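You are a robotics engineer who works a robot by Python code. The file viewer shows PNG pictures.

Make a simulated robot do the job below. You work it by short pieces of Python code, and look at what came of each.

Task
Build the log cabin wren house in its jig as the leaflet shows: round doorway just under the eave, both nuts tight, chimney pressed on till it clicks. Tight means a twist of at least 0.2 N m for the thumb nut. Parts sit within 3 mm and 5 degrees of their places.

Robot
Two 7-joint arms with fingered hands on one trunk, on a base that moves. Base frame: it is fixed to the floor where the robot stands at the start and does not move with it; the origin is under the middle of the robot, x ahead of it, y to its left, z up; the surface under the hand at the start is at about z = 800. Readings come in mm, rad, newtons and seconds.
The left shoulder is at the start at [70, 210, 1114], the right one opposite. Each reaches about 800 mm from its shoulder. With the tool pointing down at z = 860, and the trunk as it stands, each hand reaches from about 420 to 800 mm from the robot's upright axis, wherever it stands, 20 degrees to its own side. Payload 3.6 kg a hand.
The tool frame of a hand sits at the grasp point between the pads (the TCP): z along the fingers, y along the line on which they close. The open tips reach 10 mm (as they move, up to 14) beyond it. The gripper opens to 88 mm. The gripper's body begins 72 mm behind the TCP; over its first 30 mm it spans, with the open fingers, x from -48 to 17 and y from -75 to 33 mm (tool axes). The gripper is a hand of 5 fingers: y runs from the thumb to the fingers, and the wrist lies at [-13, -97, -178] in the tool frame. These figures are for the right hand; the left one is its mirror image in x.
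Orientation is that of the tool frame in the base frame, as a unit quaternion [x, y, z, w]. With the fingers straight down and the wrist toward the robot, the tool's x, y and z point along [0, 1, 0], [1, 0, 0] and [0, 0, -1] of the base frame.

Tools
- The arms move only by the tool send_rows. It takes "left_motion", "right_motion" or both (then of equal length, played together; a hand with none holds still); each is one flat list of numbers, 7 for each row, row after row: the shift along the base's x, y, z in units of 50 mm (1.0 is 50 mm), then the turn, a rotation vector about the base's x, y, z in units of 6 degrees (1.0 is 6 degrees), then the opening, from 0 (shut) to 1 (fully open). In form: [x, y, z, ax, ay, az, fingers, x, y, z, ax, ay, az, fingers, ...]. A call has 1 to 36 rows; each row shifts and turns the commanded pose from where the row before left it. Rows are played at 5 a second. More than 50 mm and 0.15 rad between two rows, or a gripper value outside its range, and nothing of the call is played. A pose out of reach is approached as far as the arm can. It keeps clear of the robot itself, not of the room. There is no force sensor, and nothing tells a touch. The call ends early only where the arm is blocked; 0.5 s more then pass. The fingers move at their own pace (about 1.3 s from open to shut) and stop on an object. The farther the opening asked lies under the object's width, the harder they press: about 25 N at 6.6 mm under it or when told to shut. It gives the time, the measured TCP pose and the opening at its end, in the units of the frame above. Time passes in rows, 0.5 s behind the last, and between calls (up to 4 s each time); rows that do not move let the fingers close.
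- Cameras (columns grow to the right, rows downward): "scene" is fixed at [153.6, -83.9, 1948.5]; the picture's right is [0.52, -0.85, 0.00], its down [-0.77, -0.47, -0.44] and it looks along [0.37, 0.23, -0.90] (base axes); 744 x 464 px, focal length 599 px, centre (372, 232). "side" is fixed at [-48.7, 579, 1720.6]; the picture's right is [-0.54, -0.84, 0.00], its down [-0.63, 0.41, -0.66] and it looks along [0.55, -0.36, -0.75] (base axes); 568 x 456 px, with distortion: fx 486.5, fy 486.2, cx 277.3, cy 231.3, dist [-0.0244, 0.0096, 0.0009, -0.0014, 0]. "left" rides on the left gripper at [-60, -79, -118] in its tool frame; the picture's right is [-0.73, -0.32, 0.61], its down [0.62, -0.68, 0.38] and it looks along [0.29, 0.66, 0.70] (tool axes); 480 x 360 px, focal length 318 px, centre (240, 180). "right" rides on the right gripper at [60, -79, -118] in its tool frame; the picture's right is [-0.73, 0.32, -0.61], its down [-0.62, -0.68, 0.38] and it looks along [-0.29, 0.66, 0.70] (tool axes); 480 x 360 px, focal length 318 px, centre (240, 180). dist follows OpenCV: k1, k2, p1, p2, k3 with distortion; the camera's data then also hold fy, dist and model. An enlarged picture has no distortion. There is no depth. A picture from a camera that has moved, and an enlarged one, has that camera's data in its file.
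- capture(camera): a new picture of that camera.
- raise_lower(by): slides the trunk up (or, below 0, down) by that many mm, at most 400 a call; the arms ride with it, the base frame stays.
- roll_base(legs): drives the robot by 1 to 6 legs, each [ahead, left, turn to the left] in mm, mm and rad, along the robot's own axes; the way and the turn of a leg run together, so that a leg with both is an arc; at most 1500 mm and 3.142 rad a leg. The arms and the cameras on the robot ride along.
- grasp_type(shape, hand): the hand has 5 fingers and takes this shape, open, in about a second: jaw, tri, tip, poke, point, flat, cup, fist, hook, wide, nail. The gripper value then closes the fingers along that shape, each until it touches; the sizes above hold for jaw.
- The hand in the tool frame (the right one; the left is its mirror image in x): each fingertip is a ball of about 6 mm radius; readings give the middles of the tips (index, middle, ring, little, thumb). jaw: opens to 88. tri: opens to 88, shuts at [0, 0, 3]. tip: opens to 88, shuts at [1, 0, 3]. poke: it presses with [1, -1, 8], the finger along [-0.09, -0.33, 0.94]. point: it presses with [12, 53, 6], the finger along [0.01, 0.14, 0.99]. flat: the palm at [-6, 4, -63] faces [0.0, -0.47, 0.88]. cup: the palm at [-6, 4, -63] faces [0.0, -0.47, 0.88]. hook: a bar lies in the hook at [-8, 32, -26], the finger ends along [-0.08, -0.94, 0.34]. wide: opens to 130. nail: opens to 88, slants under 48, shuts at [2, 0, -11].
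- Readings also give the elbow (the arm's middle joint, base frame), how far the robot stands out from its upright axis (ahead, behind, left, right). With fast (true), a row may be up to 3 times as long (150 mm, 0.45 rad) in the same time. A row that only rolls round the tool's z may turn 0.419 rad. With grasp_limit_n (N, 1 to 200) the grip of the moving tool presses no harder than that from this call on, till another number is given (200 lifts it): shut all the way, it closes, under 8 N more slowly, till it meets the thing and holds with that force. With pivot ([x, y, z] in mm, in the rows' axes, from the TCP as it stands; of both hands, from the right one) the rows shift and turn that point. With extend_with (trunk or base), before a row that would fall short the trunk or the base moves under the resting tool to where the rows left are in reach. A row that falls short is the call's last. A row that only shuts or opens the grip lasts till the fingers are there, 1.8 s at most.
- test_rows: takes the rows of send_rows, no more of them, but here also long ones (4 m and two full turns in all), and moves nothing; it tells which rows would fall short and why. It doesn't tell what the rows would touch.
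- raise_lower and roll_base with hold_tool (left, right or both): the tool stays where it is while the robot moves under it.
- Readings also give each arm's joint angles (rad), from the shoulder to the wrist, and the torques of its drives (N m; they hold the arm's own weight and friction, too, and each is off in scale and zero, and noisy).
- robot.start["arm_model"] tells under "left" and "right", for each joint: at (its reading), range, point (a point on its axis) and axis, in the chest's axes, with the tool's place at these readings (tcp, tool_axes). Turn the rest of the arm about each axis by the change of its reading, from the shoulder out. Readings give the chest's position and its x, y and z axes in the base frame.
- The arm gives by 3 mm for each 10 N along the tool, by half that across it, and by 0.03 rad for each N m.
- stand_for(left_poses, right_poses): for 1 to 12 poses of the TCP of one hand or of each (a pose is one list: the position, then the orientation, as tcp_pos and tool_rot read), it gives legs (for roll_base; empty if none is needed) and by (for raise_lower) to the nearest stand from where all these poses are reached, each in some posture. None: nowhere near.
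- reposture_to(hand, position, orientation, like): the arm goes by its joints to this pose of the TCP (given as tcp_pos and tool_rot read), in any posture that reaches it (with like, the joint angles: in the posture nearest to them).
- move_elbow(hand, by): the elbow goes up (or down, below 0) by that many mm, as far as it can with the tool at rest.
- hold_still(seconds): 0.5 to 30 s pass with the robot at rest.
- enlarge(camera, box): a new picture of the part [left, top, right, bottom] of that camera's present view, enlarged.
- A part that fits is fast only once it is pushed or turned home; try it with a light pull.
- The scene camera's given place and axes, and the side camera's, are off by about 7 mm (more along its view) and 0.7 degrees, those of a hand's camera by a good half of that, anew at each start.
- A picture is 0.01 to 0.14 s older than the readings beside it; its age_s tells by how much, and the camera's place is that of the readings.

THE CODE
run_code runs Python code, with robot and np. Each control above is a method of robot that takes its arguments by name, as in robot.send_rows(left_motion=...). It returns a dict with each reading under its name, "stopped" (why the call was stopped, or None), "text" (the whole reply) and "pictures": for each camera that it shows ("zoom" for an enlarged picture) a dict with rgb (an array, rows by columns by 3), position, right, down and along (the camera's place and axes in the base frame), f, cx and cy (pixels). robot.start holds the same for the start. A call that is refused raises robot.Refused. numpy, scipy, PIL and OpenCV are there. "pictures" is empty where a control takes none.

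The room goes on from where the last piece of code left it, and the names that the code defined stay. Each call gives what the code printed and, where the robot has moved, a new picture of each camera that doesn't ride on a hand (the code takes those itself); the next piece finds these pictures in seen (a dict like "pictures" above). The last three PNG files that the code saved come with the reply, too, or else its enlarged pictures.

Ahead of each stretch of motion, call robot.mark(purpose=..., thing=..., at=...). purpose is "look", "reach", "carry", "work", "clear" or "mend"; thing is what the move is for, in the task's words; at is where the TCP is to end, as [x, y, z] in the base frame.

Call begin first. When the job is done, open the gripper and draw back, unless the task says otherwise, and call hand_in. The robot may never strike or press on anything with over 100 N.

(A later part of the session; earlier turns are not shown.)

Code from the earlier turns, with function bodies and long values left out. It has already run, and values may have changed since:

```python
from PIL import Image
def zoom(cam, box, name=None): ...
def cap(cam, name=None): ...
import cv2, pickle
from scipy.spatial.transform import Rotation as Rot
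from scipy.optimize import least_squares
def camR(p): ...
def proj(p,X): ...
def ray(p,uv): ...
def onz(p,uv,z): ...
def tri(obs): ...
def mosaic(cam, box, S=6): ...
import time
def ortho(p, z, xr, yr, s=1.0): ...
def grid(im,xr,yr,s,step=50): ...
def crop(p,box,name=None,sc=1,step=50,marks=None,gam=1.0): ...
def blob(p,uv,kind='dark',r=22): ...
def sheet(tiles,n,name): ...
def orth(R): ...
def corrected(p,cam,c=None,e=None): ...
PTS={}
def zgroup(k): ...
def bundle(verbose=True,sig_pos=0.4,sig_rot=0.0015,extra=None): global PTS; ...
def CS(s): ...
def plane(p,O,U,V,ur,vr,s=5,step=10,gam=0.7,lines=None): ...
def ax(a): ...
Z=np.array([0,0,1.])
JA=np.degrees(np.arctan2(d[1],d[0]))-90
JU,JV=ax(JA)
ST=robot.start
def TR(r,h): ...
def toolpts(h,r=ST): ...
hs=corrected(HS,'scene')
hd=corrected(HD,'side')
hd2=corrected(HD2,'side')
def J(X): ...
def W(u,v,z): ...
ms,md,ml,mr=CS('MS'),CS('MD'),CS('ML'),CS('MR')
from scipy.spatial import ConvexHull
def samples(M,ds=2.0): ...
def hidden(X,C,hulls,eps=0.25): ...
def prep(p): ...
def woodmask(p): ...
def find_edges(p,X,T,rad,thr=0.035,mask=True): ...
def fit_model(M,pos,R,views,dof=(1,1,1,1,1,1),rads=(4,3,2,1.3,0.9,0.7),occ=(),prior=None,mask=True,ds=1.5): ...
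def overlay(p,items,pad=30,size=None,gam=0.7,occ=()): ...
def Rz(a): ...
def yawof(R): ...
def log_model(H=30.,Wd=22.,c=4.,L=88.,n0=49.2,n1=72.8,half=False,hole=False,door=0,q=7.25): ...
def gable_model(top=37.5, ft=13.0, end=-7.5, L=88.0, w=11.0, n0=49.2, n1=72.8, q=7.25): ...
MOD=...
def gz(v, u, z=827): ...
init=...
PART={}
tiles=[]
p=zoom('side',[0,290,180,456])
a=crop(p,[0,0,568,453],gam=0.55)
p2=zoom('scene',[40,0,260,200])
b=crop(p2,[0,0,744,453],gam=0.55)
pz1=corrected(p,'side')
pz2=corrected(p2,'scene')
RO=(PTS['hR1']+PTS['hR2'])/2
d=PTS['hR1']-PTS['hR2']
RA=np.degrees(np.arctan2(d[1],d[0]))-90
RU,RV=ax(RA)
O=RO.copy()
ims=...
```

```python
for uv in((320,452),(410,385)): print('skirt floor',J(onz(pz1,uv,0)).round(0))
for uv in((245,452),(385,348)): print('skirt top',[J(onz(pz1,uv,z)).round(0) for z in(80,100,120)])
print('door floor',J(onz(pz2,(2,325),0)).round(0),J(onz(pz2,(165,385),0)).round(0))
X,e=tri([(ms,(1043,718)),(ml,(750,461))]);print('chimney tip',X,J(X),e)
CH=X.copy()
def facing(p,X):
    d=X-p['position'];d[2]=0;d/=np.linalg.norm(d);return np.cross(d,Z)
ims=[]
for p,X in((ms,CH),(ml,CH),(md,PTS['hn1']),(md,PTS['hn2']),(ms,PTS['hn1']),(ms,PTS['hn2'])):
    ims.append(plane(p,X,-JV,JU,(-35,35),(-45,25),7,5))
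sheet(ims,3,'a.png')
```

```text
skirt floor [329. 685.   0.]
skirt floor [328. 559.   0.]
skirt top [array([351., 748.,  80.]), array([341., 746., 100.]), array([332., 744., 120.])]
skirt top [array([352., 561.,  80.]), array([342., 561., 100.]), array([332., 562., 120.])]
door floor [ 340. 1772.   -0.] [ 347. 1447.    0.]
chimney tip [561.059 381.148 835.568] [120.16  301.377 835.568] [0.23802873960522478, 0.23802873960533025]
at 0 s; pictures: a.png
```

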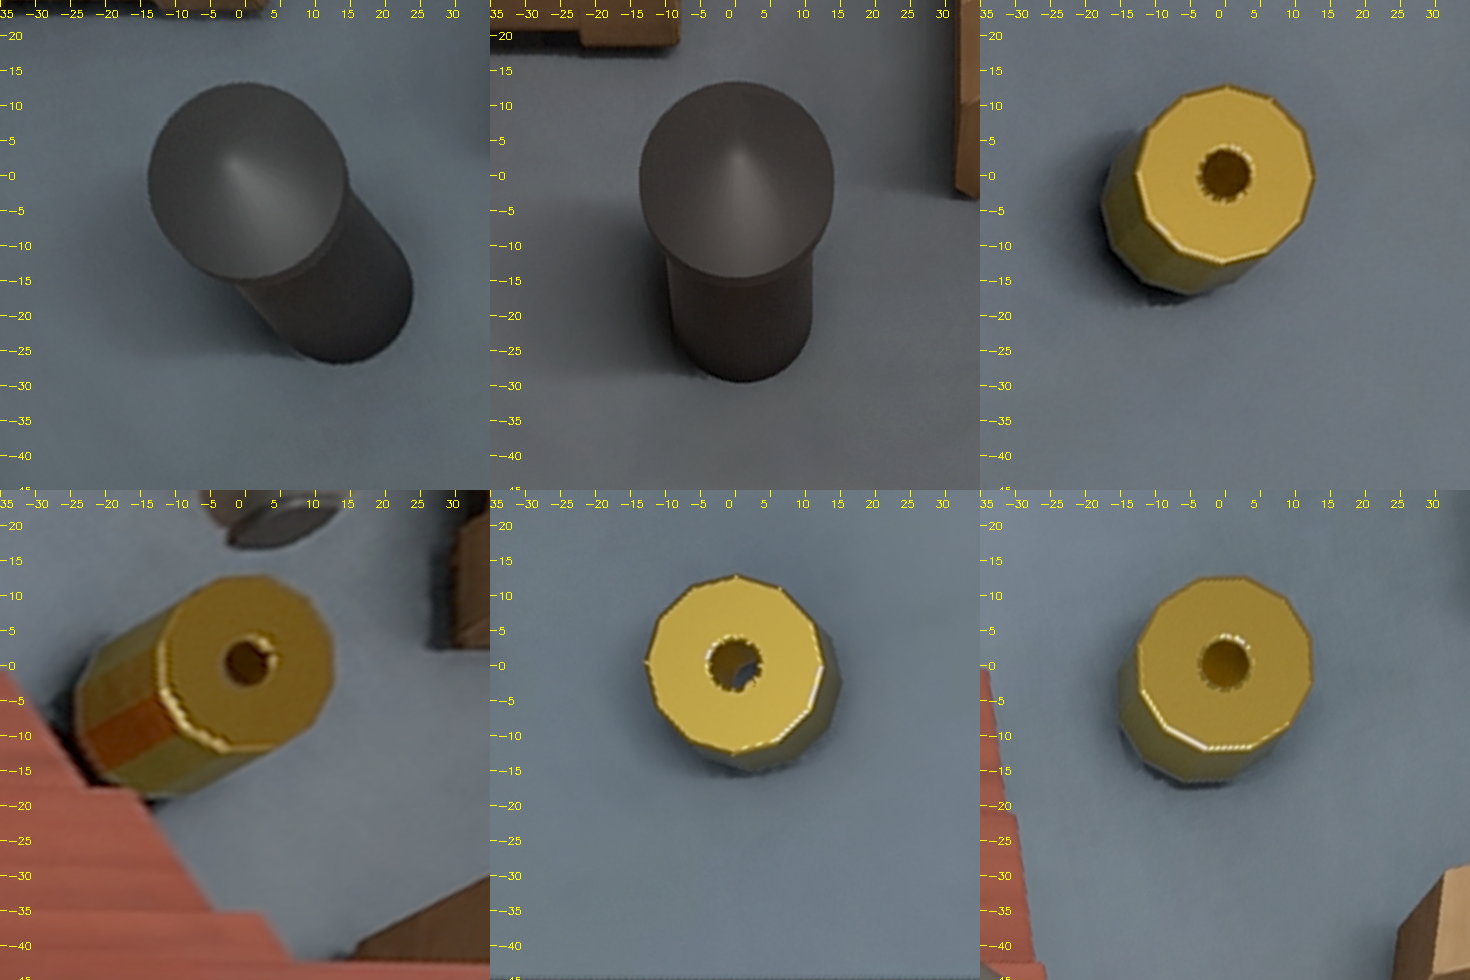

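```python
AM=ST['arm_model']
def rod(a,t):
    K=np.array([[0,-a[2],a[1]],[a[2],0,-a[0]],[-a[1],a[0],0]]);return np.eye(3)+np.sin(t)*K+(1-np.cos(t))*K@K
ARM={h:dict(at=np.array(AM[h]['at']),rng=np.array(AM[h]['range']),pt=np.array(AM[h]['point']),ax=np.array(AM[h]['axis'])/np.linalg.norm(AM[h]['axis'],axis=1)[:,None],tcp=np.array(AM[h]['tcp']),R=orth(np.array(AM[h]['tool_axes']).T)) for h in('left','right')}
def fk(h,q):
    A=ARM[h];R=np.eye(3);t=np.zeros(3);P=[];X=[]
    for i in range(7):
        P.append(R@A['pt'][i]+t);X.append(R@A['ax'][i])
        Ri=rod(A['ax'][i],q[i]-A['at'][i]);t=t+R@(A['pt'][i]-Ri@A['pt'][i]);R=R@Ri
    return R@A['tcp']+t,R@A['R'],np.array(P),np.array(X)
def ik(h,pos,R,q0,iters=60,pull=True):
    A=ARM[h];q=np.array(q0,float);lo,hi=A['rng'].T;mid=(lo+hi)/2;hw=(hi-lo)/2
    for it in range(iters):
        p,Rc,P,X=fk(h,q)
        e=np.concatenate([(pos-p)/300,Rot.from_matrix(R@Rc.T).as_rotvec()])
        Jm=np.vstack([np.cross(X,p-P).T/300,X.T])
        Ji=Jm.T@np.linalg.inv(Jm@Jm.T+1e-3*np.eye(6))
        dq=Ji@e
        if pull and it<iters-8:
            m=np.minimum(q-lo,hi-q);g=-np.sign(q-mid)*np.exp(-m/0.25)
            dq+=(np.eye(7)-Ji@Jm)@g*0.25
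        n=np.abs(dq).max()
        if n>0.3: dq*=0.3/n
        q=np.clip(q+dq,lo,hi)
    p,Rc,P,X=fk(h,q)
    err=np.linalg.norm(pos-p)+200*np.linalg.norm(Rot.from_matrix(R@Rc.T).as_rotvec())
    return q,err,np.minimum(q-lo,hi-q)
R0=np.array([[0,1,0],[1,0,0],[0,0,-1.]])
def TOOL(yaw,tilt=0,lean=0): return Rz(JA+yaw)@R0@Rot.from_euler('x',-tilt,degrees=True).as_matrix()@Rot.from_euler('y',lean,degrees=True).as_matrix()
def quat(R): return [float(v) for v in Rot.from_matrix(R).as_quat()]
def pose7(p,R): return [float(v) for v in p]+quat(R)
def tochest(pos,R,stand):
    x,y,th,zc=stand;B=Rz(th);return B.T@(pos-np.array([x,y,zc])),B.T@R
Q0={h:np.array(ST[h+'_joint angles']) for h in('left','right')}
def lyaw(k): return yawof(PART[k]['R'])-JA
def gpose(k,h,yaw,off=0,z=822,tilt=0):
    # off: where the log's middle lies along tool x (toward the hand camera's side is +)
    R=TOOL(yaw,tilt);m=1 if h=='right' else -1
    p=PART[k]['pos']-off*m*R[:,0];p=np.array([p[0],p[1],z]);return p,R
GP={'A':('left',gpose('A','left',lyaw('A')-90,13)),'B':('left',gpose('B','left',lyaw('B')+90,25,tilt=15)),'C':('left',gpose('C','left',lyaw('C')+90,32)),'D':('left',gpose('D','left',0,13)),
'E':('left',gpose('E','left',-90,32)),'F':('left',gpose('F','left',lyaw('F')-90,32)),'G':('left',gpose('G','left',-90,0)),'H':('left',gpose('H','left',0,0)),'I':('left',gpose('I','left',lyaw('I')+90,32)),
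'G1':('left',gpose('G1','left',lyaw('G1')-90,25)),'G2':('left',gpose('G2','left',lyaw('G2')+90,25)),
'J':('right',gpose('J','right',lyaw('J')+90,-13)),'K':('right',gpose('K','right',lyaw('K')+90,-13)),'M':('right',gpose('M','right',90,-13)),'L':('right',gpose('L','right',90,32)),'N':('right',gpose('N','right',lyaw('N')+90,32))}
PL={'frontL':('left',(W(-61,0,840),TOOL(0))),'frontR':('right',(W(-61,0,840),TOOL(0))),'backL':('left',(W(61,-13,840),TOOL(0))),'backR':('right',(W(61,13,840),TOOL(0))),
'sideL':('left',(W(32,61,855),TOOL(-90))),'sideLhi':('left',(W(32,61,1050),TOOL(-90))),'sideR':('right',(W(32,-61,855),TOOL(90))),'sideRhi':('right',(W(32,-61,1050),TOOL(90))),'sideLR':('left',(W(32,-61,915),TOOL(-90))),'sideLRhi':('left',(W(32,-61,1050),TOOL(-90)))}
for k,(h,(p,R)) in {**GP,**PL}.items():
    r=robot.stand_for(**{h+'_poses':[pose7(p,R)]})
    print(k,h,r['text'][:160].replace('\n',' | '))
```

```text
A left legs: [[225.0, 225.0, 0.0]] | by: 0.0
B left legs: [[150.0, 75.0, 0.0]] | by: 0.0
C left legs: [[150.0, 0.0, 0.0]] | by: 0.0
D left legs: [[75.0, 0.0, 0.0]] | by: 0.0
E left legs: [[225.0, 75.0, 0.0]] | by: 0.0
F left legs: [[75.0, 75.0, 0.0]] | by: 0.0
G left legs: [[75.0, 0.0, 0.0]] | by: 0.0
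H left legs: [] | by: 0.0
I left legs: [] | by: 0.0
G1 left legs: [[75.0, 75.0, 0.0]] | by: 0.0
G2 left legs: [] | by: 0.0
J right legs: [[225.0, -75.0, 0.0]] | by: -100.0
K right legs: [[300.0, 0.0, 0.0]] | by: 0.0
M right legs: [[300.0, -75.0, 0.0]] | by: 0.0
L right legs: [[300.0, -150.0, 0.0]] | by: 0.0
N right legs: [[150.0, 0.0, 0.0]] | by: 0.0
frontL left legs: [] | by: 0.0
frontR right legs: [] | by: 0.0
backL left legs: [] | by: 0.0
backR right legs: [] | by: 0.0
sideL left legs: [] | by: 0.0
sideLhi left legs: [] | by: 0.0
sideR right legs: [[75.0, 0.0, 0.0]] | by: 0.0
sideRhi right legs: [[75.0, 0.0, 0.0]] | by: 0.0
sideLR left legs: [] | by: 0.0
sideLRhi left legs: [] | by: 0.0
at 0 s; pictures: scene, side
```

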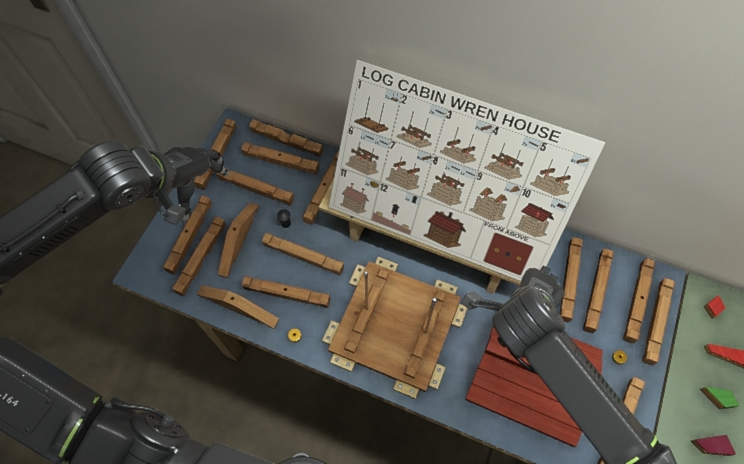

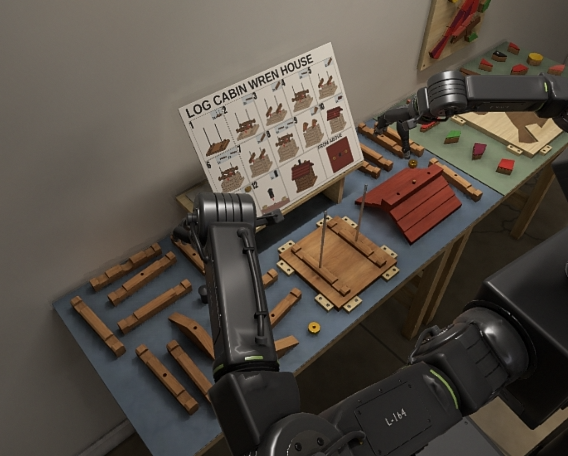

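```python
p=zoom('side',[290,180,568,456]); crop(p,[0,0,568,453],'a.png',gam=0.5,sc=2); pzA=corrected(p,'side')
p=zoom('scene',[0,250,520,464]); crop(p,[0,0,744,464],'b.png',gam=0.5,sc=2); pzB=corrected(p,'scene')
p=zoom('side',[150,300,420,456]); crop(p,[0,0,568,453],'c.png',gam=0.5,sc=2); pzC=corrected(p,'side')
```

```text
at 0 s; pictures: a.png, b.png, c.png
```

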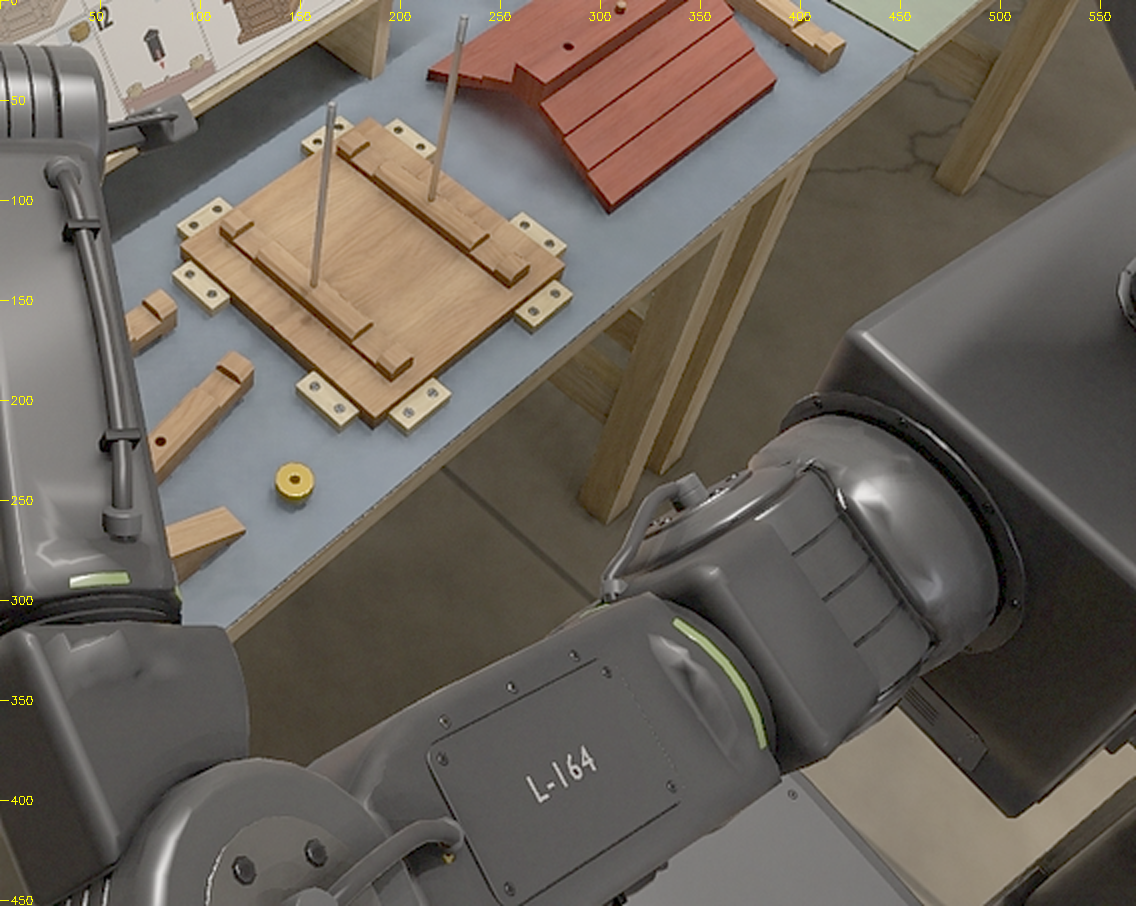

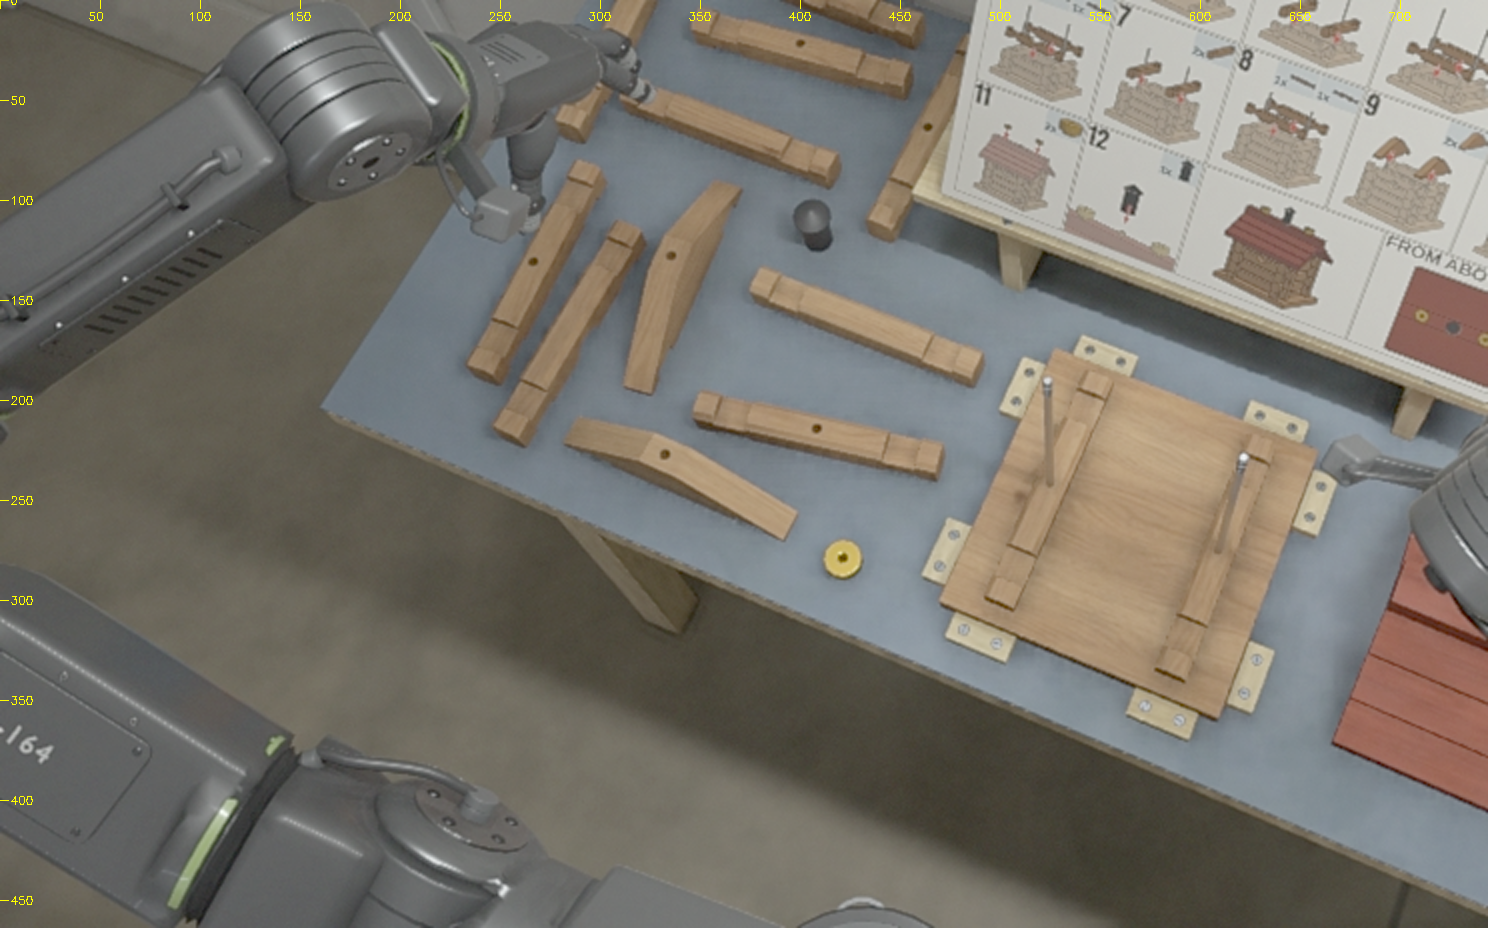

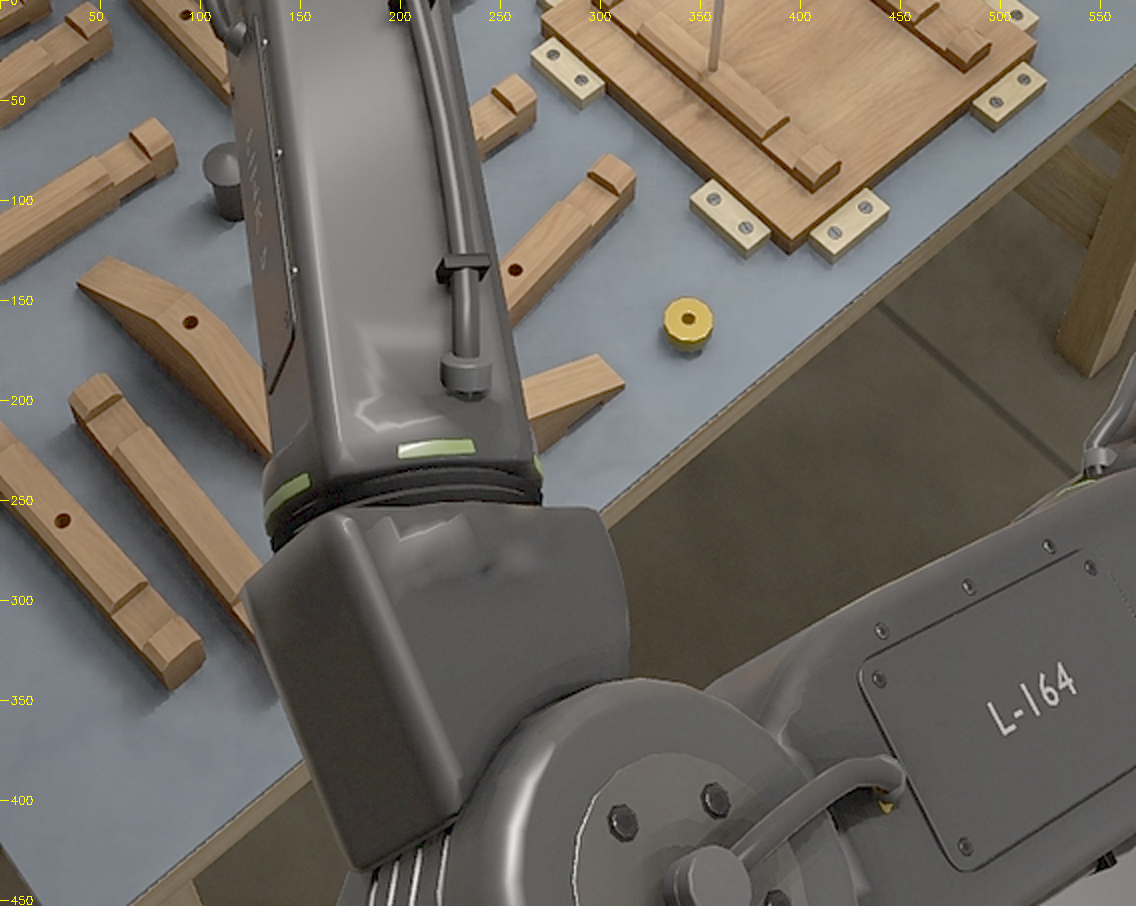

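```python
for nm,p,uv in(('legR a',pzA,(303,261)),('legR b',pzA,(290,250)),('leg2',pzA,(331,237)),('leg3',pzA,(480,97)),('legL a',pzB,(339,316)),('legL b',pzB,(349,299))):
    X=onz(p,uv,0);print(nm,X.round(0),J(X).round(0))
for z in(1160,1180,1200): print('chest corner',onz(pzA,(425,166),z).round(0),'rear low',onz(pzA,(505,408),z-130).round(0))
for z in(150,250,350,450): print('base edge',onz(pzA,(398,386),z).round(0),onz(pzA,(455,452),z).round(0))
print('robot in jig',J(np.array([0,0,0.])))
```

```text
legR a [ 480. -381.    0.] [ -71. -441.    0.]
legR b [ 520. -375.    0.] [ -31. -441.    0.]
leg2 [ 492. -486.    0.] [ -74. -547.    0.]
leg3 [  597. -1177.     0.] [  -71. -1246.     0.]
legL a [344. 552.   0.] [-70. 502.   0.]
legL b [387. 556.   0.] [-26. 499.   0.]
chest corner [ 134.  113. 1160.] rear low [ -36.  146. 1030.]
chest corner [ 128.  129. 1180.] rear low [ -36.  159. 1050.]
chest corner [ 121.  146. 1200.] rear low [ -37.  171. 1070.]
base edge [ 125. -263.  150.] [ -20. -259.  150.]
base edge [ 114. -210.  250.] [ -22. -206.  250.]
base edge [ 103. -156.  350.] [ -24. -152.  350.]
base edge [  92. -102.  450.] [-26. -99. 450.]
robot in jig [-490.43     6.011    0.   ]
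at 0 s; pictures: none, as the robot has not moved
```

```python
r=robot.test_rows(right_motion=[-1,1,0,0,0,1,0.5]*2); print(r['text'], r.keys())
def stand_from(u,v,th,zc): X=W(u,v,0);return (X[0],X[1],JA+th,zc)
SEED={h:[Q0[h],np.array([0.6,0.9,-0.6,1.5,0,0,0.]),np.array([1.0,1.2,-1.0,1.2,1.5,-0.8,0.5]),np.array([1.0,1.2,-1.0,1.2,-1.5,0.8,-2.0])] for h in Q0}
def score(h,p,R,st,q0=None):
    pc,Rc=tochest(p,R,st);best=None
    for s in ([q0] if q0 is not None else [Q0[h]]):
        q,err,m=ik(h,pc,Rc,s,iters=40)
        val=(m.min() if err<1 else -err/100)
        if best is None or val>best[0]: best=(val,q,m.argmin())
    return best
GP['Mr']=('right',gpose('M','right',-90,13));GP['Lr']=('right',gpose('L','right',-90,32));GP['Ar']=('left',gpose('A','left',lyaw('A')+90,-13))
ALL={**GP,**PL}
def show(st,keys):
    print([round(v) for v in st],' '.join('%s:%.2f(j%d)'%(k,s[0],s[2]+1) for k in keys for s in[score(ALL[k][0],*ALL[k][1],stand_from(*st))]))
kr=['J','K','M','L','N','frontR','backR','sideR','sideRhi','H','I','frontL','backL','sideL','sideLhi']
t=time.time()
for st in [(-400,-168,25,1114),(-400,-168,25,1180),(-380,-200,25,1150),(-370,-180,15,1150),(-400,-200,35,1150),(-370,-120,20,1150)]:
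    show(st,kr)
kl=['A','B','C','D','E','F','G','G1','G2','frontL','backL','sideL','sideLhi','sideLR','sideLRhi']
for st in [(-400,168,-25,1114),(-400,168,-25,1180),(-380,200,-25,1150),(-370,180,-15,1150),(-400,200,-35,1150),(-370,120,-20,1150)]:
    show(st,kl)
print(time.time()-t)
```

```text
every row is in reach
right fingertips at the last pose, as now bent (base frame): [[502.0, -4.0, 1032.0], [505.0, -18.0, 1031.0], [508.0, -32.0, 1034.0], [509.0, -45.0, 1050.0], [406.0, -30.0, 1033.0]] dict_keys(['stopped', 'text', 'every row is in reach', 'right fingertips at the last pose, as now bent (base frame)', 'pictures'])
[-400, -168, 25, 1114] J:-3.31(j7) K:-3.42(j7) M:-4.26(j7) L:-4.89(j6) N:-3.05(j6) frontR:0.21(j6) backR:0.22(j6) sideR:0.04(j7) sideRhi:-0.16(j7) H:-0.44(j1) I:0.10(j1) frontL:-1.39(j1) backL:-2.46(j1) sideL:-1.65(j1) sideLhi:-0.74(j2)
[-400, -168, 25, 1180] J:-3.67(j7) K:-3.75(j7) M:-5.20(j6) L:-4.78(j7) N:-3.29(j7) frontR:0.14(j6) backR:0.19(j6) sideR:0.23(j7) sideRhi:-0.15(j7) H:-1.57(j1) I:-0.49(j1) frontL:-2.29(j1) backL:-3.17(j1) sideL:-2.33(j1) sideLhi:-0.82(j1)
[-380, -200, 25, 1150] J:-3.16(j7) K:-3.25(j7) M:-4.12(j7) L:-4.75(j6) N:-2.93(j7) frontR:0.12(j2) backR:0.20(j6) sideR:0.30(j7) sideRhi:0.04(j7) H:-0.72(j1) I:0.04(j1) frontL:-1.27(j1) backL:-2.26(j1) sideL:-1.56(j1) sideLhi:-0.22(j2)
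[-370, -180, 15, 1150] J:-3.29(j7) K:-3.31(j7) M:-3.97(j7) L:-4.82(j6) N:-3.12(j7) frontR:0.03(j2) backR:0.20(j6) sideR:0.23(j7) sideRhi:-0.07(j7) H:0.04(j1) I:0.42(j4) frontL:-0.96(j1) backL:-1.41(j1) sideL:-0.47(j1) sideLhi:0.20(j1)
[-400, -200, 35, 1150] J:-3.42(j7) K:-3.72(j7) M:-4.70(j7) L:-4.87(j7) N:-3.13(j7) frontR:0.17(j6) backR:0.18(j6) sideR:0.24(j7) sideRhi:0.03(j7) H:-2.28(j1) I:-0.80(j1) frontL:-2.21(j1) backL:-3.50(j1) sideL:-3.01(j1) sideLhi:-2.03(j1)
[-370, -120, 20, 1150] J:-3.56(j7) K:-3.70(j7) M:-5.60(j6) L:-4.88(j7) N:-3.46(j6) frontR:0.14(j2) backR:0.20(j6) sideR:0.18(j7) sideRhi:-0.17(j7) H:-0.29(j1) I:0.34(j4) frontL:-2.29(j1) backL:-2.76(j1) sideL:-1.33(j1) sideLhi:-0.05(j2)
[-400, 168, -25, 1114] A:0.04(j6) B:0.72(j6) C:0.43(j6) D:0.44(j4) E:-0.98(j1) F:0.50(j6) G:0.34(j4) G1:0.51(j4) G2:-3.67(j4) frontL:-2.62(j1) backL:-2.30(j1) sideL:0.08(j1) sideLhi:0.23(j2) sideLR:-0.97(j1) sideLRhi:-0.61(j2)
[-400, 168, -25, 1180] A:0.07(j6) B:0.83(j6) C:0.54(j6) D:0.56(j4) E:0.30(j6) F:0.44(j5) G:0.45(j4) G1:0.62(j4) G2:-0.99(j4) frontL:-3.35(j1) backL:-3.00(j1) sideL:-0.53(j1) sideLhi:0.20(j2) sideLR:-1.56(j1) sideLRhi:-0.62(j2)
[-380, 200, -25, 1150] A:0.22(j6) B:0.67(j6) C:0.40(j6) D:0.40(j4) E:-1.40(j1) F:0.55(j4) G:0.27(j4) G1:0.45(j4) G2:-1.19(j4) frontL:-3.53(j1) backL:-3.19(j1) sideL:-0.46(j1) sideLhi:0.12(j2) sideLR:-1.82(j1) sideLRhi:-1.12(j2)
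[-370, 180, -15, 1150] A:0.12(j6) B:-0.46(j1) C:0.06(j1) D:0.37(j6) E:-1.93(j1) F:0.61(j5) G:0.32(j4) G1:0.52(j4) G2:-1.21(j4) frontL:-4.12(j1) backL:-3.95(j1) sideL:-1.31(j1) sideLhi:-0.09(j2) sideLR:-2.66(j1) sideLRhi:-2.03(j1)
[-400, 200, -35, 1150] A:0.19(j5) B:0.84(j6) C:0.67(j6) D:0.40(j4) E:0.35(j6) F:0.45(j2) G:0.32(j4) G1:0.47(j4) G2:-1.52(j4) frontL:-2.58(j1) backL:-2.06(j1) sideL:0.06(j1) sideLhi:0.34(j2) sideLR:-0.44(j1) sideLRhi:0.00(j2)
[-370, 120, -20, 1150] A:0.00(j6) B:0.84(j6) C:0.54(j6) D:0.49(j4) E:0.28(j6) F:0.47(j5) G:0.44(j4) G1:0.58(j4) G2:-1.99(j4) frontL:-3.00(j1) backL:-2.60(j1) sideL:0.01(j1) sideLhi:0.26(j2) sideLR:-1.08(j1) sideLRhi:-0.44(j2)
4.3615922927856445
at 0 s; pictures: scene, side
```

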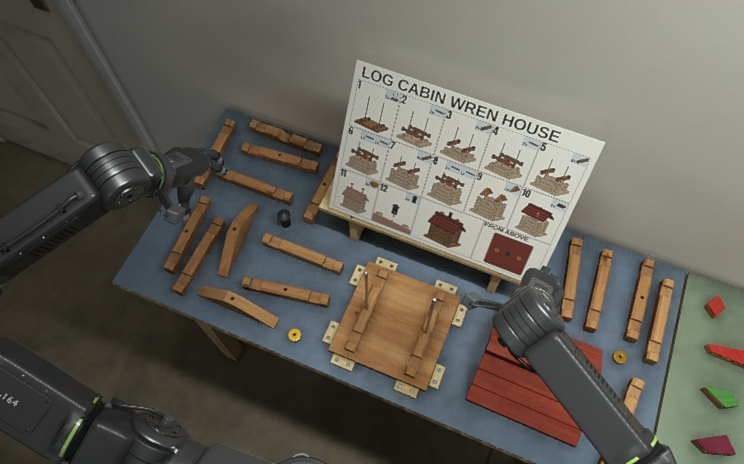

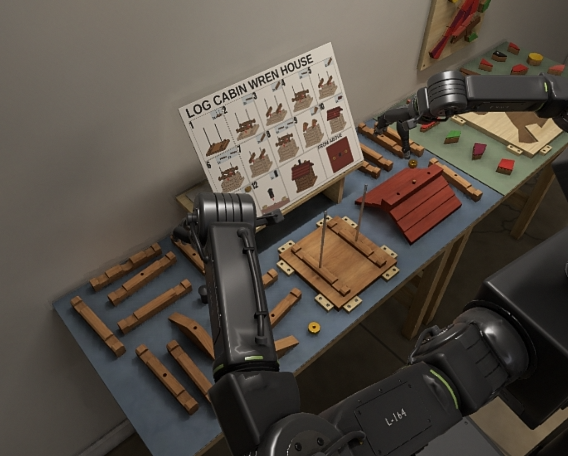

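```python
for h in ARM:
    p,R,P,X=fk(h,np.zeros(7));print(h,p,'\n',R,'\n',P,'\n',X)
```

```text
left [  39.601  197.377 -797.932] 
 [[-0.     0.8   -0.6  ]
 [ 1.     0.001  0.001]
 [ 0.001 -0.6   -0.8  ]] 
 [[  67.5    141.4      0.4  ]
 [  67.517  209.3      0.497]
 [  67.707  209.392  -91.577]
 [  97.311  209.579 -306.229]
 [  68.417  209.645 -399.462]
 [  68.787  209.8   -597.528]
 [  68.86   209.887 -652.489]] 
 [[ 0.    -1.    -0.001]
 [ 1.    -0.     0.002]
 [-0.002 -0.001  1.   ]
 [ 0.    -1.    -0.001]
 [-0.002 -0.001  1.   ]
 [ 0.    -1.    -0.001]
 [-0.002 -0.001  1.   ]]
right [  39.524 -198.08  -798.246] 
 [[ 0.     0.8   -0.6  ]
 [ 1.     0.     0.001]
 [ 0.001 -0.6   -0.8  ]] 
 [[  67.5   -143.3      0.2  ]
 [  67.456 -211.2      0.157]
 [  67.644 -211.126  -91.869]
 [  97.251 -211.01  -306.573]
 [  68.311 -210.977 -399.778]
 [  68.75  -210.874 -597.847]
 [  68.899 -210.773 -652.868]] 
 [[ 0.    -1.    -0.001]
 [-1.     0.    -0.002]
 [ 0.002  0.001 -1.   ]
 [-0.    -1.    -0.001]
 [ 0.002  0.001 -1.   ]
 [-0.    -1.    -0.001]
 [ 0.002  0.001 -1.   ]]
at 0 s; pictures: none, as the robot has not moved
```

```python
def rx(a): c,s=np.cos(a),np.sin(a);return np.array([[1,0,0],[0,c,-s],[0,s,c]])
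def ry(a): c,s=np.cos(a),np.sin(a);return np.array([[c,0,s],[0,1,0],[-s,0,c]])
def rz(a): c,s=np.cos(a),np.sin(a);return np.array([[c,-s,0],[s,c,0],[0,0,1]])
RT0=np.array([[0,0.8,-0.6],[1,0,0],[0,-0.6,-0.8]]);UA=np.array([29.,0,-306.8]);FA=np.array([-29.,0,-291.3])
PSI=np.radians(np.arange(-20,171,5))
def aik(h,pc,Rc,psis=PSI,wb=-1):
    s=1 if h=='left' else -1;S=np.array([67.5,209.3 if s>0 else -211.2,0.3])
    Wc=pc+Rc@np.array([12.6*s,-96.9,-177.8]);d=Wc-S;D=np.linalg.norm(d)
    a,b=np.linalg.norm(UA),np.linalg.norm(FA);c=(D*D-a*a-b*b)/(2*a*b)
    if abs(c)>1: return []
    q4=np.arccos(c)+np.arctan2(29,306.8)+np.arctan2(29,291.3)
    w0=UA+ry(-q4)@FA;e1=w0/np.linalg.norm(w0);e2=UA-e1*(UA@e1);e2/=np.linalg.norm(e2);B0=np.array([e1,e2,np.cross(e1,e2)]).T
    n=d/D;dn=-Z+n*n[2];dn/=np.linalg.norm(dn);out=np.cross(n,dn)*s
    sols=[];lo,hi=ARM[h]['rng'].T
    for ps in psis:
        f2=np.cos(ps)*dn+np.sin(ps)*out;Rs=np.array([n,f2,np.cross(n,f2)]).T@B0.T
        e=Rot.from_matrix(Rs).as_euler('YXZ');Rw=(Rs@ry(-q4)).T@Rc@RT0.T
        w=Rot.from_matrix(Rw).as_euler('ZYZ')
        if wb>0: w=np.array([w[0]+np.pi,-w[1],w[2]+np.pi])
        for ee in(e,np.array([e[0]+np.pi,np.pi*s-e[1],e[2]+np.pi])):
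            q=np.array([-ee[0],s*ee[1],s*ee[2],q4,s*w[0],-w[1],s*w[2]]);mid=(lo+hi)/2;q=(q-mid+np.pi)%(2*np.pi)-np.pi+mid
            m=np.minimum(q-lo,hi-q);m[3]=min(m[3],q4-0.19)
            sols.append((m.min(),ps,q,m.argmin(),S+Rs@UA,Wc))
    return sols
import warnings;warnings.filterwarnings('ignore')
for h in ARM:
    p,R,P,X=fk(h,Q0[h]);ss=aik(h,p,R,wb=-1 if h=='left' else 1);b=min(ss,key=lambda s:np.abs(s[2]-Q0[h]).sum());print(h,np.degrees(b[1]),b[2],Q0[h])
def score(h,p,R,st):
    ss=aik(h,*tochest(p,R,st))
    if not ss: return None
    ok=[np.degrees(s[1]) for s in ss if s[0]>0.05];b=max(ss,key=lambda s:s[0])
    return b,ok
def show(st,keys):
    o=[]
    for k in keys:
        r=score(ALL[k][0],*ALL[k][1],stand_from(*st))
        o.append('%s:far'%k if r is None else '%s:%.2f(j%d,%s)'%(k,r[0][0],r[0][3]+1,'%d-%d'%(min(r[1]),max(r[1])) if r[1] else '-'))
    print([round(v) for v in st],' '.join(o))
for st in [(-400,-168,25,1114),(-400,-168,25,1200),(-380,-200,25,1180),(-370,-180,15,1180),(-370,-120,20,1180)]:
    show(st,kr)
for st in [(-400,168,-25,1114),(-400,168,-25,1200),(-380,200,-25,1180),(-370,180,-15,1180),(-370,120,-20,1180)]:
    show(st,kl)
```

```text
left 95.0 [ 0.378  1.933 -0.03   2.006  1.776 -1.15   0.435] [ 0.374  1.962 -0.049  2.007  1.796 -1.117  0.429]
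right 95.0 [ 1.861  0.702 -1.62   1.852 -1.915  1.383 -1.951] [ 1.82   0.702 -1.571  1.852 -1.937  1.412 -1.962]
[-400, -168, 25, 1114] J:0.43(j6,75-165) K:0.42(j6,75-170) M:0.23(j6,90-170) L:0.17(j6,95-125) N:0.47(j4,80-170) frontR:0.19(j2,135-155) backR:0.23(j3,119-150) sideR:0.42(j4,55-130) sideRhi:0.46(j4,75-130) H:0.71(j6,35-130) I:0.55(j4,50-140) frontL:0.18(j4,90-145) backL:0.49(j3,70-150) sideL:0.43(j6,75-125) sideLhi:0.17(j6,100-119)
[-400, -168, 25, 1200] J:0.48(j5,65-130) K:0.48(j6,65-130) M:0.30(j6,80-130) L:0.12(j6,95-125) N:0.51(j3,70-170) frontR:0.15(j6,130-145) backR:0.20(j3,115-140) sideR:0.55(j4,40-130) sideRhi:0.39(j4,65-130) H:0.79(j6,-20-135) I:0.70(j4,14-125) frontL:0.29(j6,70-130) backL:0.48(j6,-14-140) sideL:0.49(j5,65-130) sideLhi:0.29(j6,85-125)
[-380, -200, 25, 1180] J:0.54(j6,59-130) K:0.54(j5,65-125) M:0.41(j5,75-125) L:0.32(j5,75-125) N:0.45(j4,70-165) frontR:0.10(j2,130-140) backR:0.22(j6,119-145) sideR:0.52(j4,40-130) sideRhi:0.40(j4,70-135) H:0.80(j3,10-130) I:0.67(j4,25-125) frontL:0.21(j4,70-130) backL:0.46(j3,50-140) sideL:0.47(j6,70-130) sideLhi:0.25(j5,90-125)
[-370, -180, 15, 1180] J:0.50(j6,59-125) K:0.50(j5,65-130) M:0.38(j5,75-130) L:0.25(j6,80-125) N:0.50(j4,70-165) frontR:0.03(j6,-) backR:0.21(j2,115-145) sideR:0.59(j4,40-135) sideRhi:0.48(j4,70-140) H:0.75(j4,25-125) I:0.48(j4,29-165) frontL:0.07(j4,95-119) backL:0.38(j6,65-135) sideL:0.55(j6,70-130) sideLhi:0.35(j6,85-125)
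[-370, -120, 20, 1180] J:0.46(j6,70-130) K:0.43(j6,70-130) M:0.27(j6,90-130) L:0.12(j5,100-125) N:0.52(j3,80-170) frontR:0.10(j6,135-140) backR:0.20(j6,119-145) sideR:0.40(j4,45-125) sideRhi:0.28(j4,70-130) H:0.70(j6,25-130) I:0.40(j4,29-119) frontL:0.16(j3,110-135) backL:0.38(j6,75-145) sideL:0.61(j3,59-130) sideLhi:0.41(j5,80-125)
[-400, 168, -25, 1114] A:0.13(j5,105-125) B:0.82(j6,-20-160) C:0.54(j3,50-170) D:0.45(j4,55-170) E:0.44(j5,65-125) F:0.49(j6,80-170) G:0.34(j4,80-170) G1:0.51(j4,70-170) G2:-0.38(j4,-) frontL:0.20(j2,135-155) backL:0.23(j3,119-150) sideL:0.42(j4,55-130) sideLhi:0.46(j4,75-130) sideLR:0.69(j3,59-145) sideLRhi:0.63(j3,75-145)
[-400, 168, -25, 1200] A:0.11(j6,105-125) B:0.93(j6,-20-130) C:0.72(j6,-20-125) D:0.60(j4,14-170) E:0.48(j6,50-125) F:0.41(j5,75-170) G:0.50(j4,75-165) G1:0.61(j5,59-170) G2:-0.10(j4,-) frontL:0.15(j6,130-145) backL:0.20(j3,115-140) sideL:0.55(j4,40-130) sideLhi:0.39(j4,65-130) sideLR:0.71(j3,45-140) sideLRhi:0.65(j6,65-145)
[-380, 200, -25, 1180] A:0.29(j6,80-130) B:0.79(j6,-20-125) C:0.61(j6,25-170) D:0.46(j4,35-170) E:0.57(j6,50-125) F:0.57(j3,75-170) G:0.33(j4,75-160) G1:0.51(j4,59-165) G2:-0.19(j4,-) frontL:0.11(j2,130-140) backL:0.22(j6,119-145) sideL:0.51(j4,45-130) sideLhi:0.40(j4,70-135) sideLR:0.73(j6,45-145) sideLRhi:0.68(j6,65-145)
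[-370, 180, -15, 1180] A:0.23(j6,85-125) B:0.81(j6,-20-130) C:0.59(j6,-20-125) D:0.53(j4,35-160) E:0.52(j6,50-125) F:0.57(j3,75-170) G:0.38(j4,70-160) G1:0.57(j4,59-170) G2:-0.17(j4,-) frontL:0.03(j6,-) backL:0.21(j2,115-145) sideL:0.59(j4,40-135) sideLhi:0.48(j4,70-140) sideLR:0.62(j2,45-145) sideLRhi:0.61(j2,65-165)
[-370, 120, -20, 1180] A:0.05(j6,-) B:0.96(j6,-20-125) C:0.74(j6,10-170) D:0.55(j4,29-170) E:0.47(j6,59-125) F:0.50(j5,80-170) G:0.50(j4,80-170) G1:0.57(j5,70-170) G2:-0.17(j4,-) frontL:0.10(j6,135-140) backL:0.20(j6,119-145) sideL:0.40(j4,45-125) sideLhi:0.28(j4,70-130) sideLR:0.59(j4,50-140) sideLRhi:0.56(j4,70-145)
at 0 s; pictures: none, as the robot has not moved
```

```python
PSI2=np.radians(np.arange(60,151,10))
def sc2(k,st):
    ss=aik(ALL[k][0],*tochest(*ALL[k][1],stand_from(*st)),psis=PSI2)
    return max(s[0] for s in ss) if ss else -1
from scipy.optimize import minimize
ALL['backR8']=('right',(W(61,13,840),TOOL(0,8)));ALL['backL8']=('left',(W(61,-13,900),TOOL(0,8)))
ALL['frontRhi']=('right',(W(-61,-20,900),TOOL(0)));ALL['frontLhi']=('left',(W(-61,20,900),TOOL(0)));ALL['frontLB']=('left',(W(-61,25,900),TOOL(0,15)))
ALL['backRtop']=('right',(W(61,13,1050),TOOL(0,0)));ALL['backLtop']=('left',(W(61,-13,1050),TOOL(0,0)))
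ALL['frontR']=('right',(W(-61,-20,840),TOOL(0)))
def opt(keys,x0):
    f=lambda x:np.log(np.sum(np.exp(-np.array([sc2(k,x*[1,1,.3,1]) for k in keys])/0.04)))*0.04+max(0,abs(x[2]*.3)-40)*0.02
    r=minimize(f,np.array(x0,float)/[1,1,.3,1],method='Nelder-Mead',options=dict(maxfev=120,initial_simplex=np.array(x0,float)/[1,1,.3,1]+np.vstack([np.zeros(4),np.eye(4)*35])))
    st=r.x*[1,1,.3,1];show(st,keys);return st
t=time.time()
opt(['J','K','M','L','N','frontR','backR','sideR','sideRhi','H','I','frontL','sideL','sideLhi'],(-400,-168,25,1150))
opt(['J','K','Mr','Lr','N','frontR','backR','sideR','sideRhi','H','I','frontL','sideL','sideLhi'],(-420,-120,20,1150))
opt(['J','K','Mr','Lr','N','backR','sideR','sideRhi','H','I','frontL','sideL','sideLhi'],(-420,-120,20,1150))
opt(['Ar','B','C','D','E','F','G','G1','frontLhi','frontLB','backL','sideL','sideLhi','sideLR','sideLRhi'],(-420,120,-20,1150))
opt(['A','B','C','D','E','F','G','G1','frontLhi','frontLB','backL','sideL','sideLhi','sideLR','sideLRhi'],(-400,168,-25,1150))
print(time.time()-t)
```

```text
[-398, -176, 25, 1164] J:0.49(j5,65-130) K:0.48(j6,70-125) M:0.32(j6,85-125) L:0.20(j5,90-125) N:0.53(j4,75-170) frontR:0.19(j3,130-150) backR:0.22(j6,119-145) sideR:0.50(j4,45-130) sideRhi:0.42(j4,70-130) H:0.77(j3,14-130) I:0.63(j4,29-125) frontL:0.24(j4,80-135) sideL:0.47(j6,70-130) sideLhi:0.24(j5,90-125)
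[-410, -116, 24, 1110] J:0.34(j5,80-170) K:0.33(j6,85-170) Mr:0.29(j1,130-170) Lr:0.21(j1,135-165) N:0.47(j6,85-170) frontR:0.17(j6,135-160) backR:0.21(j6,119-145) sideR:0.38(j4,55-135) sideRhi:0.42(j4,75-135) H:0.64(j6,40-135) I:0.45(j4,55-135) frontL:0.24(j4,100-165) sideL:0.48(j5,70-125) sideLhi:0.21(j5,95-119)
[-406, -92, 26, 1120] J:0.33(j6,85-170) K:0.29(j6,85-170) Mr:0.34(j1,125-170) Lr:0.25(j1,130-170) N:0.43(j5,85-170) backR:0.19(j6,119-140) sideR:0.32(j4,55-140) sideRhi:0.34(j4,75-135) H:0.62(j6,40-135) I:0.44(j4,55-125) frontL:0.29(j4,105-160) sideL:0.50(j5,65-130) sideLhi:0.24(j6,90-125)
[-451, 206, -28, 1195] Ar:0.15(j3,125-135) B:0.94(j6,-20-135) C:0.73(j6,-20-130) D:0.67(j6,10-170) E:0.24(j4,40-119) F:0.46(j3,70-170) G:0.55(j4,70-165) G1:0.75(j5,59-170) frontLhi:0.19(j3,130-155) frontLB:0.10(j3,150-150) backL:0.27(j6,105-140) sideL:0.76(j4,40-130) sideLhi:0.61(j3,65-130) sideLR:0.75(j3,40-140) sideLRhi:0.65(j3,59-140)
[-469, 275, -31, 1149] A:0.18(j5,85-125) B:0.79(j6,-20-130) C:0.58(j3,-20-165) D:0.49(j6,50-165) E:0.25(j4,40-119) F:0.59(j5,70-170) G:0.40(j4,65-165) G1:0.67(j4,55-170) frontLhi:0.23(j6,130-160) frontLB:0.13(j6,145-155) backL:0.27(j3,105-145) sideL:0.74(j3,40-135) sideLhi:0.58(j3,70-135) sideLR:0.67(j2,40-140) sideLRhi:0.59(j6,59-140)
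42.39159440994263
at 0 s; pictures: none, as the robot has not moved
```

```python
def cyl(c,a,r,hl,n=20,m=5):
    a=np.array(a,float);a/=np.linalg.norm(a);b=np.cross(a,[0.3,0.5,0.81]);b/=np.linalg.norm(b);d=np.cross(a,b)
    t=np.linspace(0,2*np.pi,n,endpoint=False)
    return np.array([np.array(c)+s*a+r*(np.cos(x)*b+np.sin(x)*d) for s in np.linspace(-hl,hl,m) for x in t])
def boxp(c,Rm,hs,n=4):
    g=np.linspace(-1,1,n);P=np.array([(x,y,z) for x in g for y in g for z in g if max(abs(x),abs(y),abs(z))>0.99])
    return np.array(c)+(P*hs)@np.array(Rm).T
HA=np.array([0,0.6,0.8]);WR=np.array([-12.6,-96.9,-177.8]);HB=np.array([0,0.8,-0.6])
CAMR=orth(np.array([[-0.73,0.32,-0.61],[-0.62,-0.68,0.38],[-0.29,0.66,0.70]]))
def hand_pts(h,gap=22):
    d={}
    d['flange']=cyl(WR+84*HA,HA,38,12,m=3)
    d['palm']=boxp(WR+130*HA+[-1,0,0],np.array([[1,0,0],HB,HA]).T,(31,17,42),5)
    cc=np.array([60,-79,-118.])-8*CAMR[2]
    d['cam']=boxp(cc,CAMR.T,(12,12,11),3)
    a=WR+80*HA+[36,0,0];d['brk']=cyl((a+cc)/2,cc-a,8,np.linalg.norm(cc-a)/2,8,6)
    g=gap/2+6
    def chain(P,rs):
        o=[]
        for i in range(len(P)-1):
            a,b=np.array(P[i],float),np.array(P[i+1],float);o.append(cyl((a+b)/2,b-a,rs[i],np.linalg.norm(b-a)/2,8,3))
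        return np.vstack(o)
    d['thumb']=chain([(0,-g,6),(0,-g-4,-16),(0,-g*0.6-18,-45),(0,-28,-75)],[7,9,14])
    d['fing']=np.vstack([chain([(x,g,6),(x,g*0.8+12,-16),(x,g*0.55+22,-40),(x,16,-66)],[7,8,9]) for x in(6,-9)])
    d['ring']=np.vstack([chain([(x,50,z),(x,52,z-20),(x,45,-45),(x,14,-68)],[7,8,9]) for x,z in((-23,3),(-37,-13))])
    if h=='left': d={k:v*[-1,1,1] for k,v in d.items()}
    return d
def arm_pts(h,q,st):
    p,R,P,X=fk(h,q);B=Rz(st[2]);o=np.array([st[0],st[1],st[3]])
    ha=(P[6]-P[5]);ha/=np.linalg.norm(ha);fa=P[5]-P[4];fa/=np.linalg.norm(fa)
    d={'wrist':cyl(P[5],X[5],42,44),'blk':boxp(P[5]+50*ha,np.array([X[5],np.cross(ha,X[5]),ha]).T,(38,36,12)),
       'fore':boxp(P[5]-125*fa,np.array([X[5],np.cross(fa,X[5]),fa]).T,(34,34,85),6),'elbow':cyl(P[3],X[3],52,50)}
    return {k:v@B.T+o for k,v in d.items()},p@B.T+o,B@R
def stand_of(r):
    x,y,t=r['robot x, y, heading'];return (r['chest position'][0],r['chest position'][1],np.degrees(t),r['chest position'][2])
def body(h,P,R,q,st,gap=22):
    d,pf,Rf=arm_pts(h,q,st);d={k:v+(P-pf) for k,v in d.items()}
    d.update({k:P+v@R.T for k,v in hand_pts(h,gap).items()});return d
def drawbody(p,d,box,sc=1):
    im=crop(p,box,sc=sc,step=0,gam=0.6)
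    for i,(k,v) in enumerate(d.items()):
        uv=((proj(p,v)-box[:2])*sc).astype(np.int32);cv2.polylines(im,[cv2.convexHull(uv)],True,[(255,255,0),(0,255,255),(255,0,255),(0,255,0)][i%4],1)
    return im
dl=body('left',*TR(ST,'left'),Q0['left'],stand_of(ST),88);dr=body('right',*TR(ST,'right'),Q0['right'],stand_of(ST),88)
Image.fromarray(drawbody(hs,dl,[0,0,1140,810])).save('a.png');Image.fromarray(drawbody(hd,dr,[0,0,930,660],1.3)).save('b.png')
Image.fromarray(np.hstack([drawbody(ms,dr,[2000,900,2900,1700]),drawbody(hd2,dl,[0,0,810,800])])).save('c.png')
```

```text
at 0 s; pictures: a.png, b.png, c.png
```

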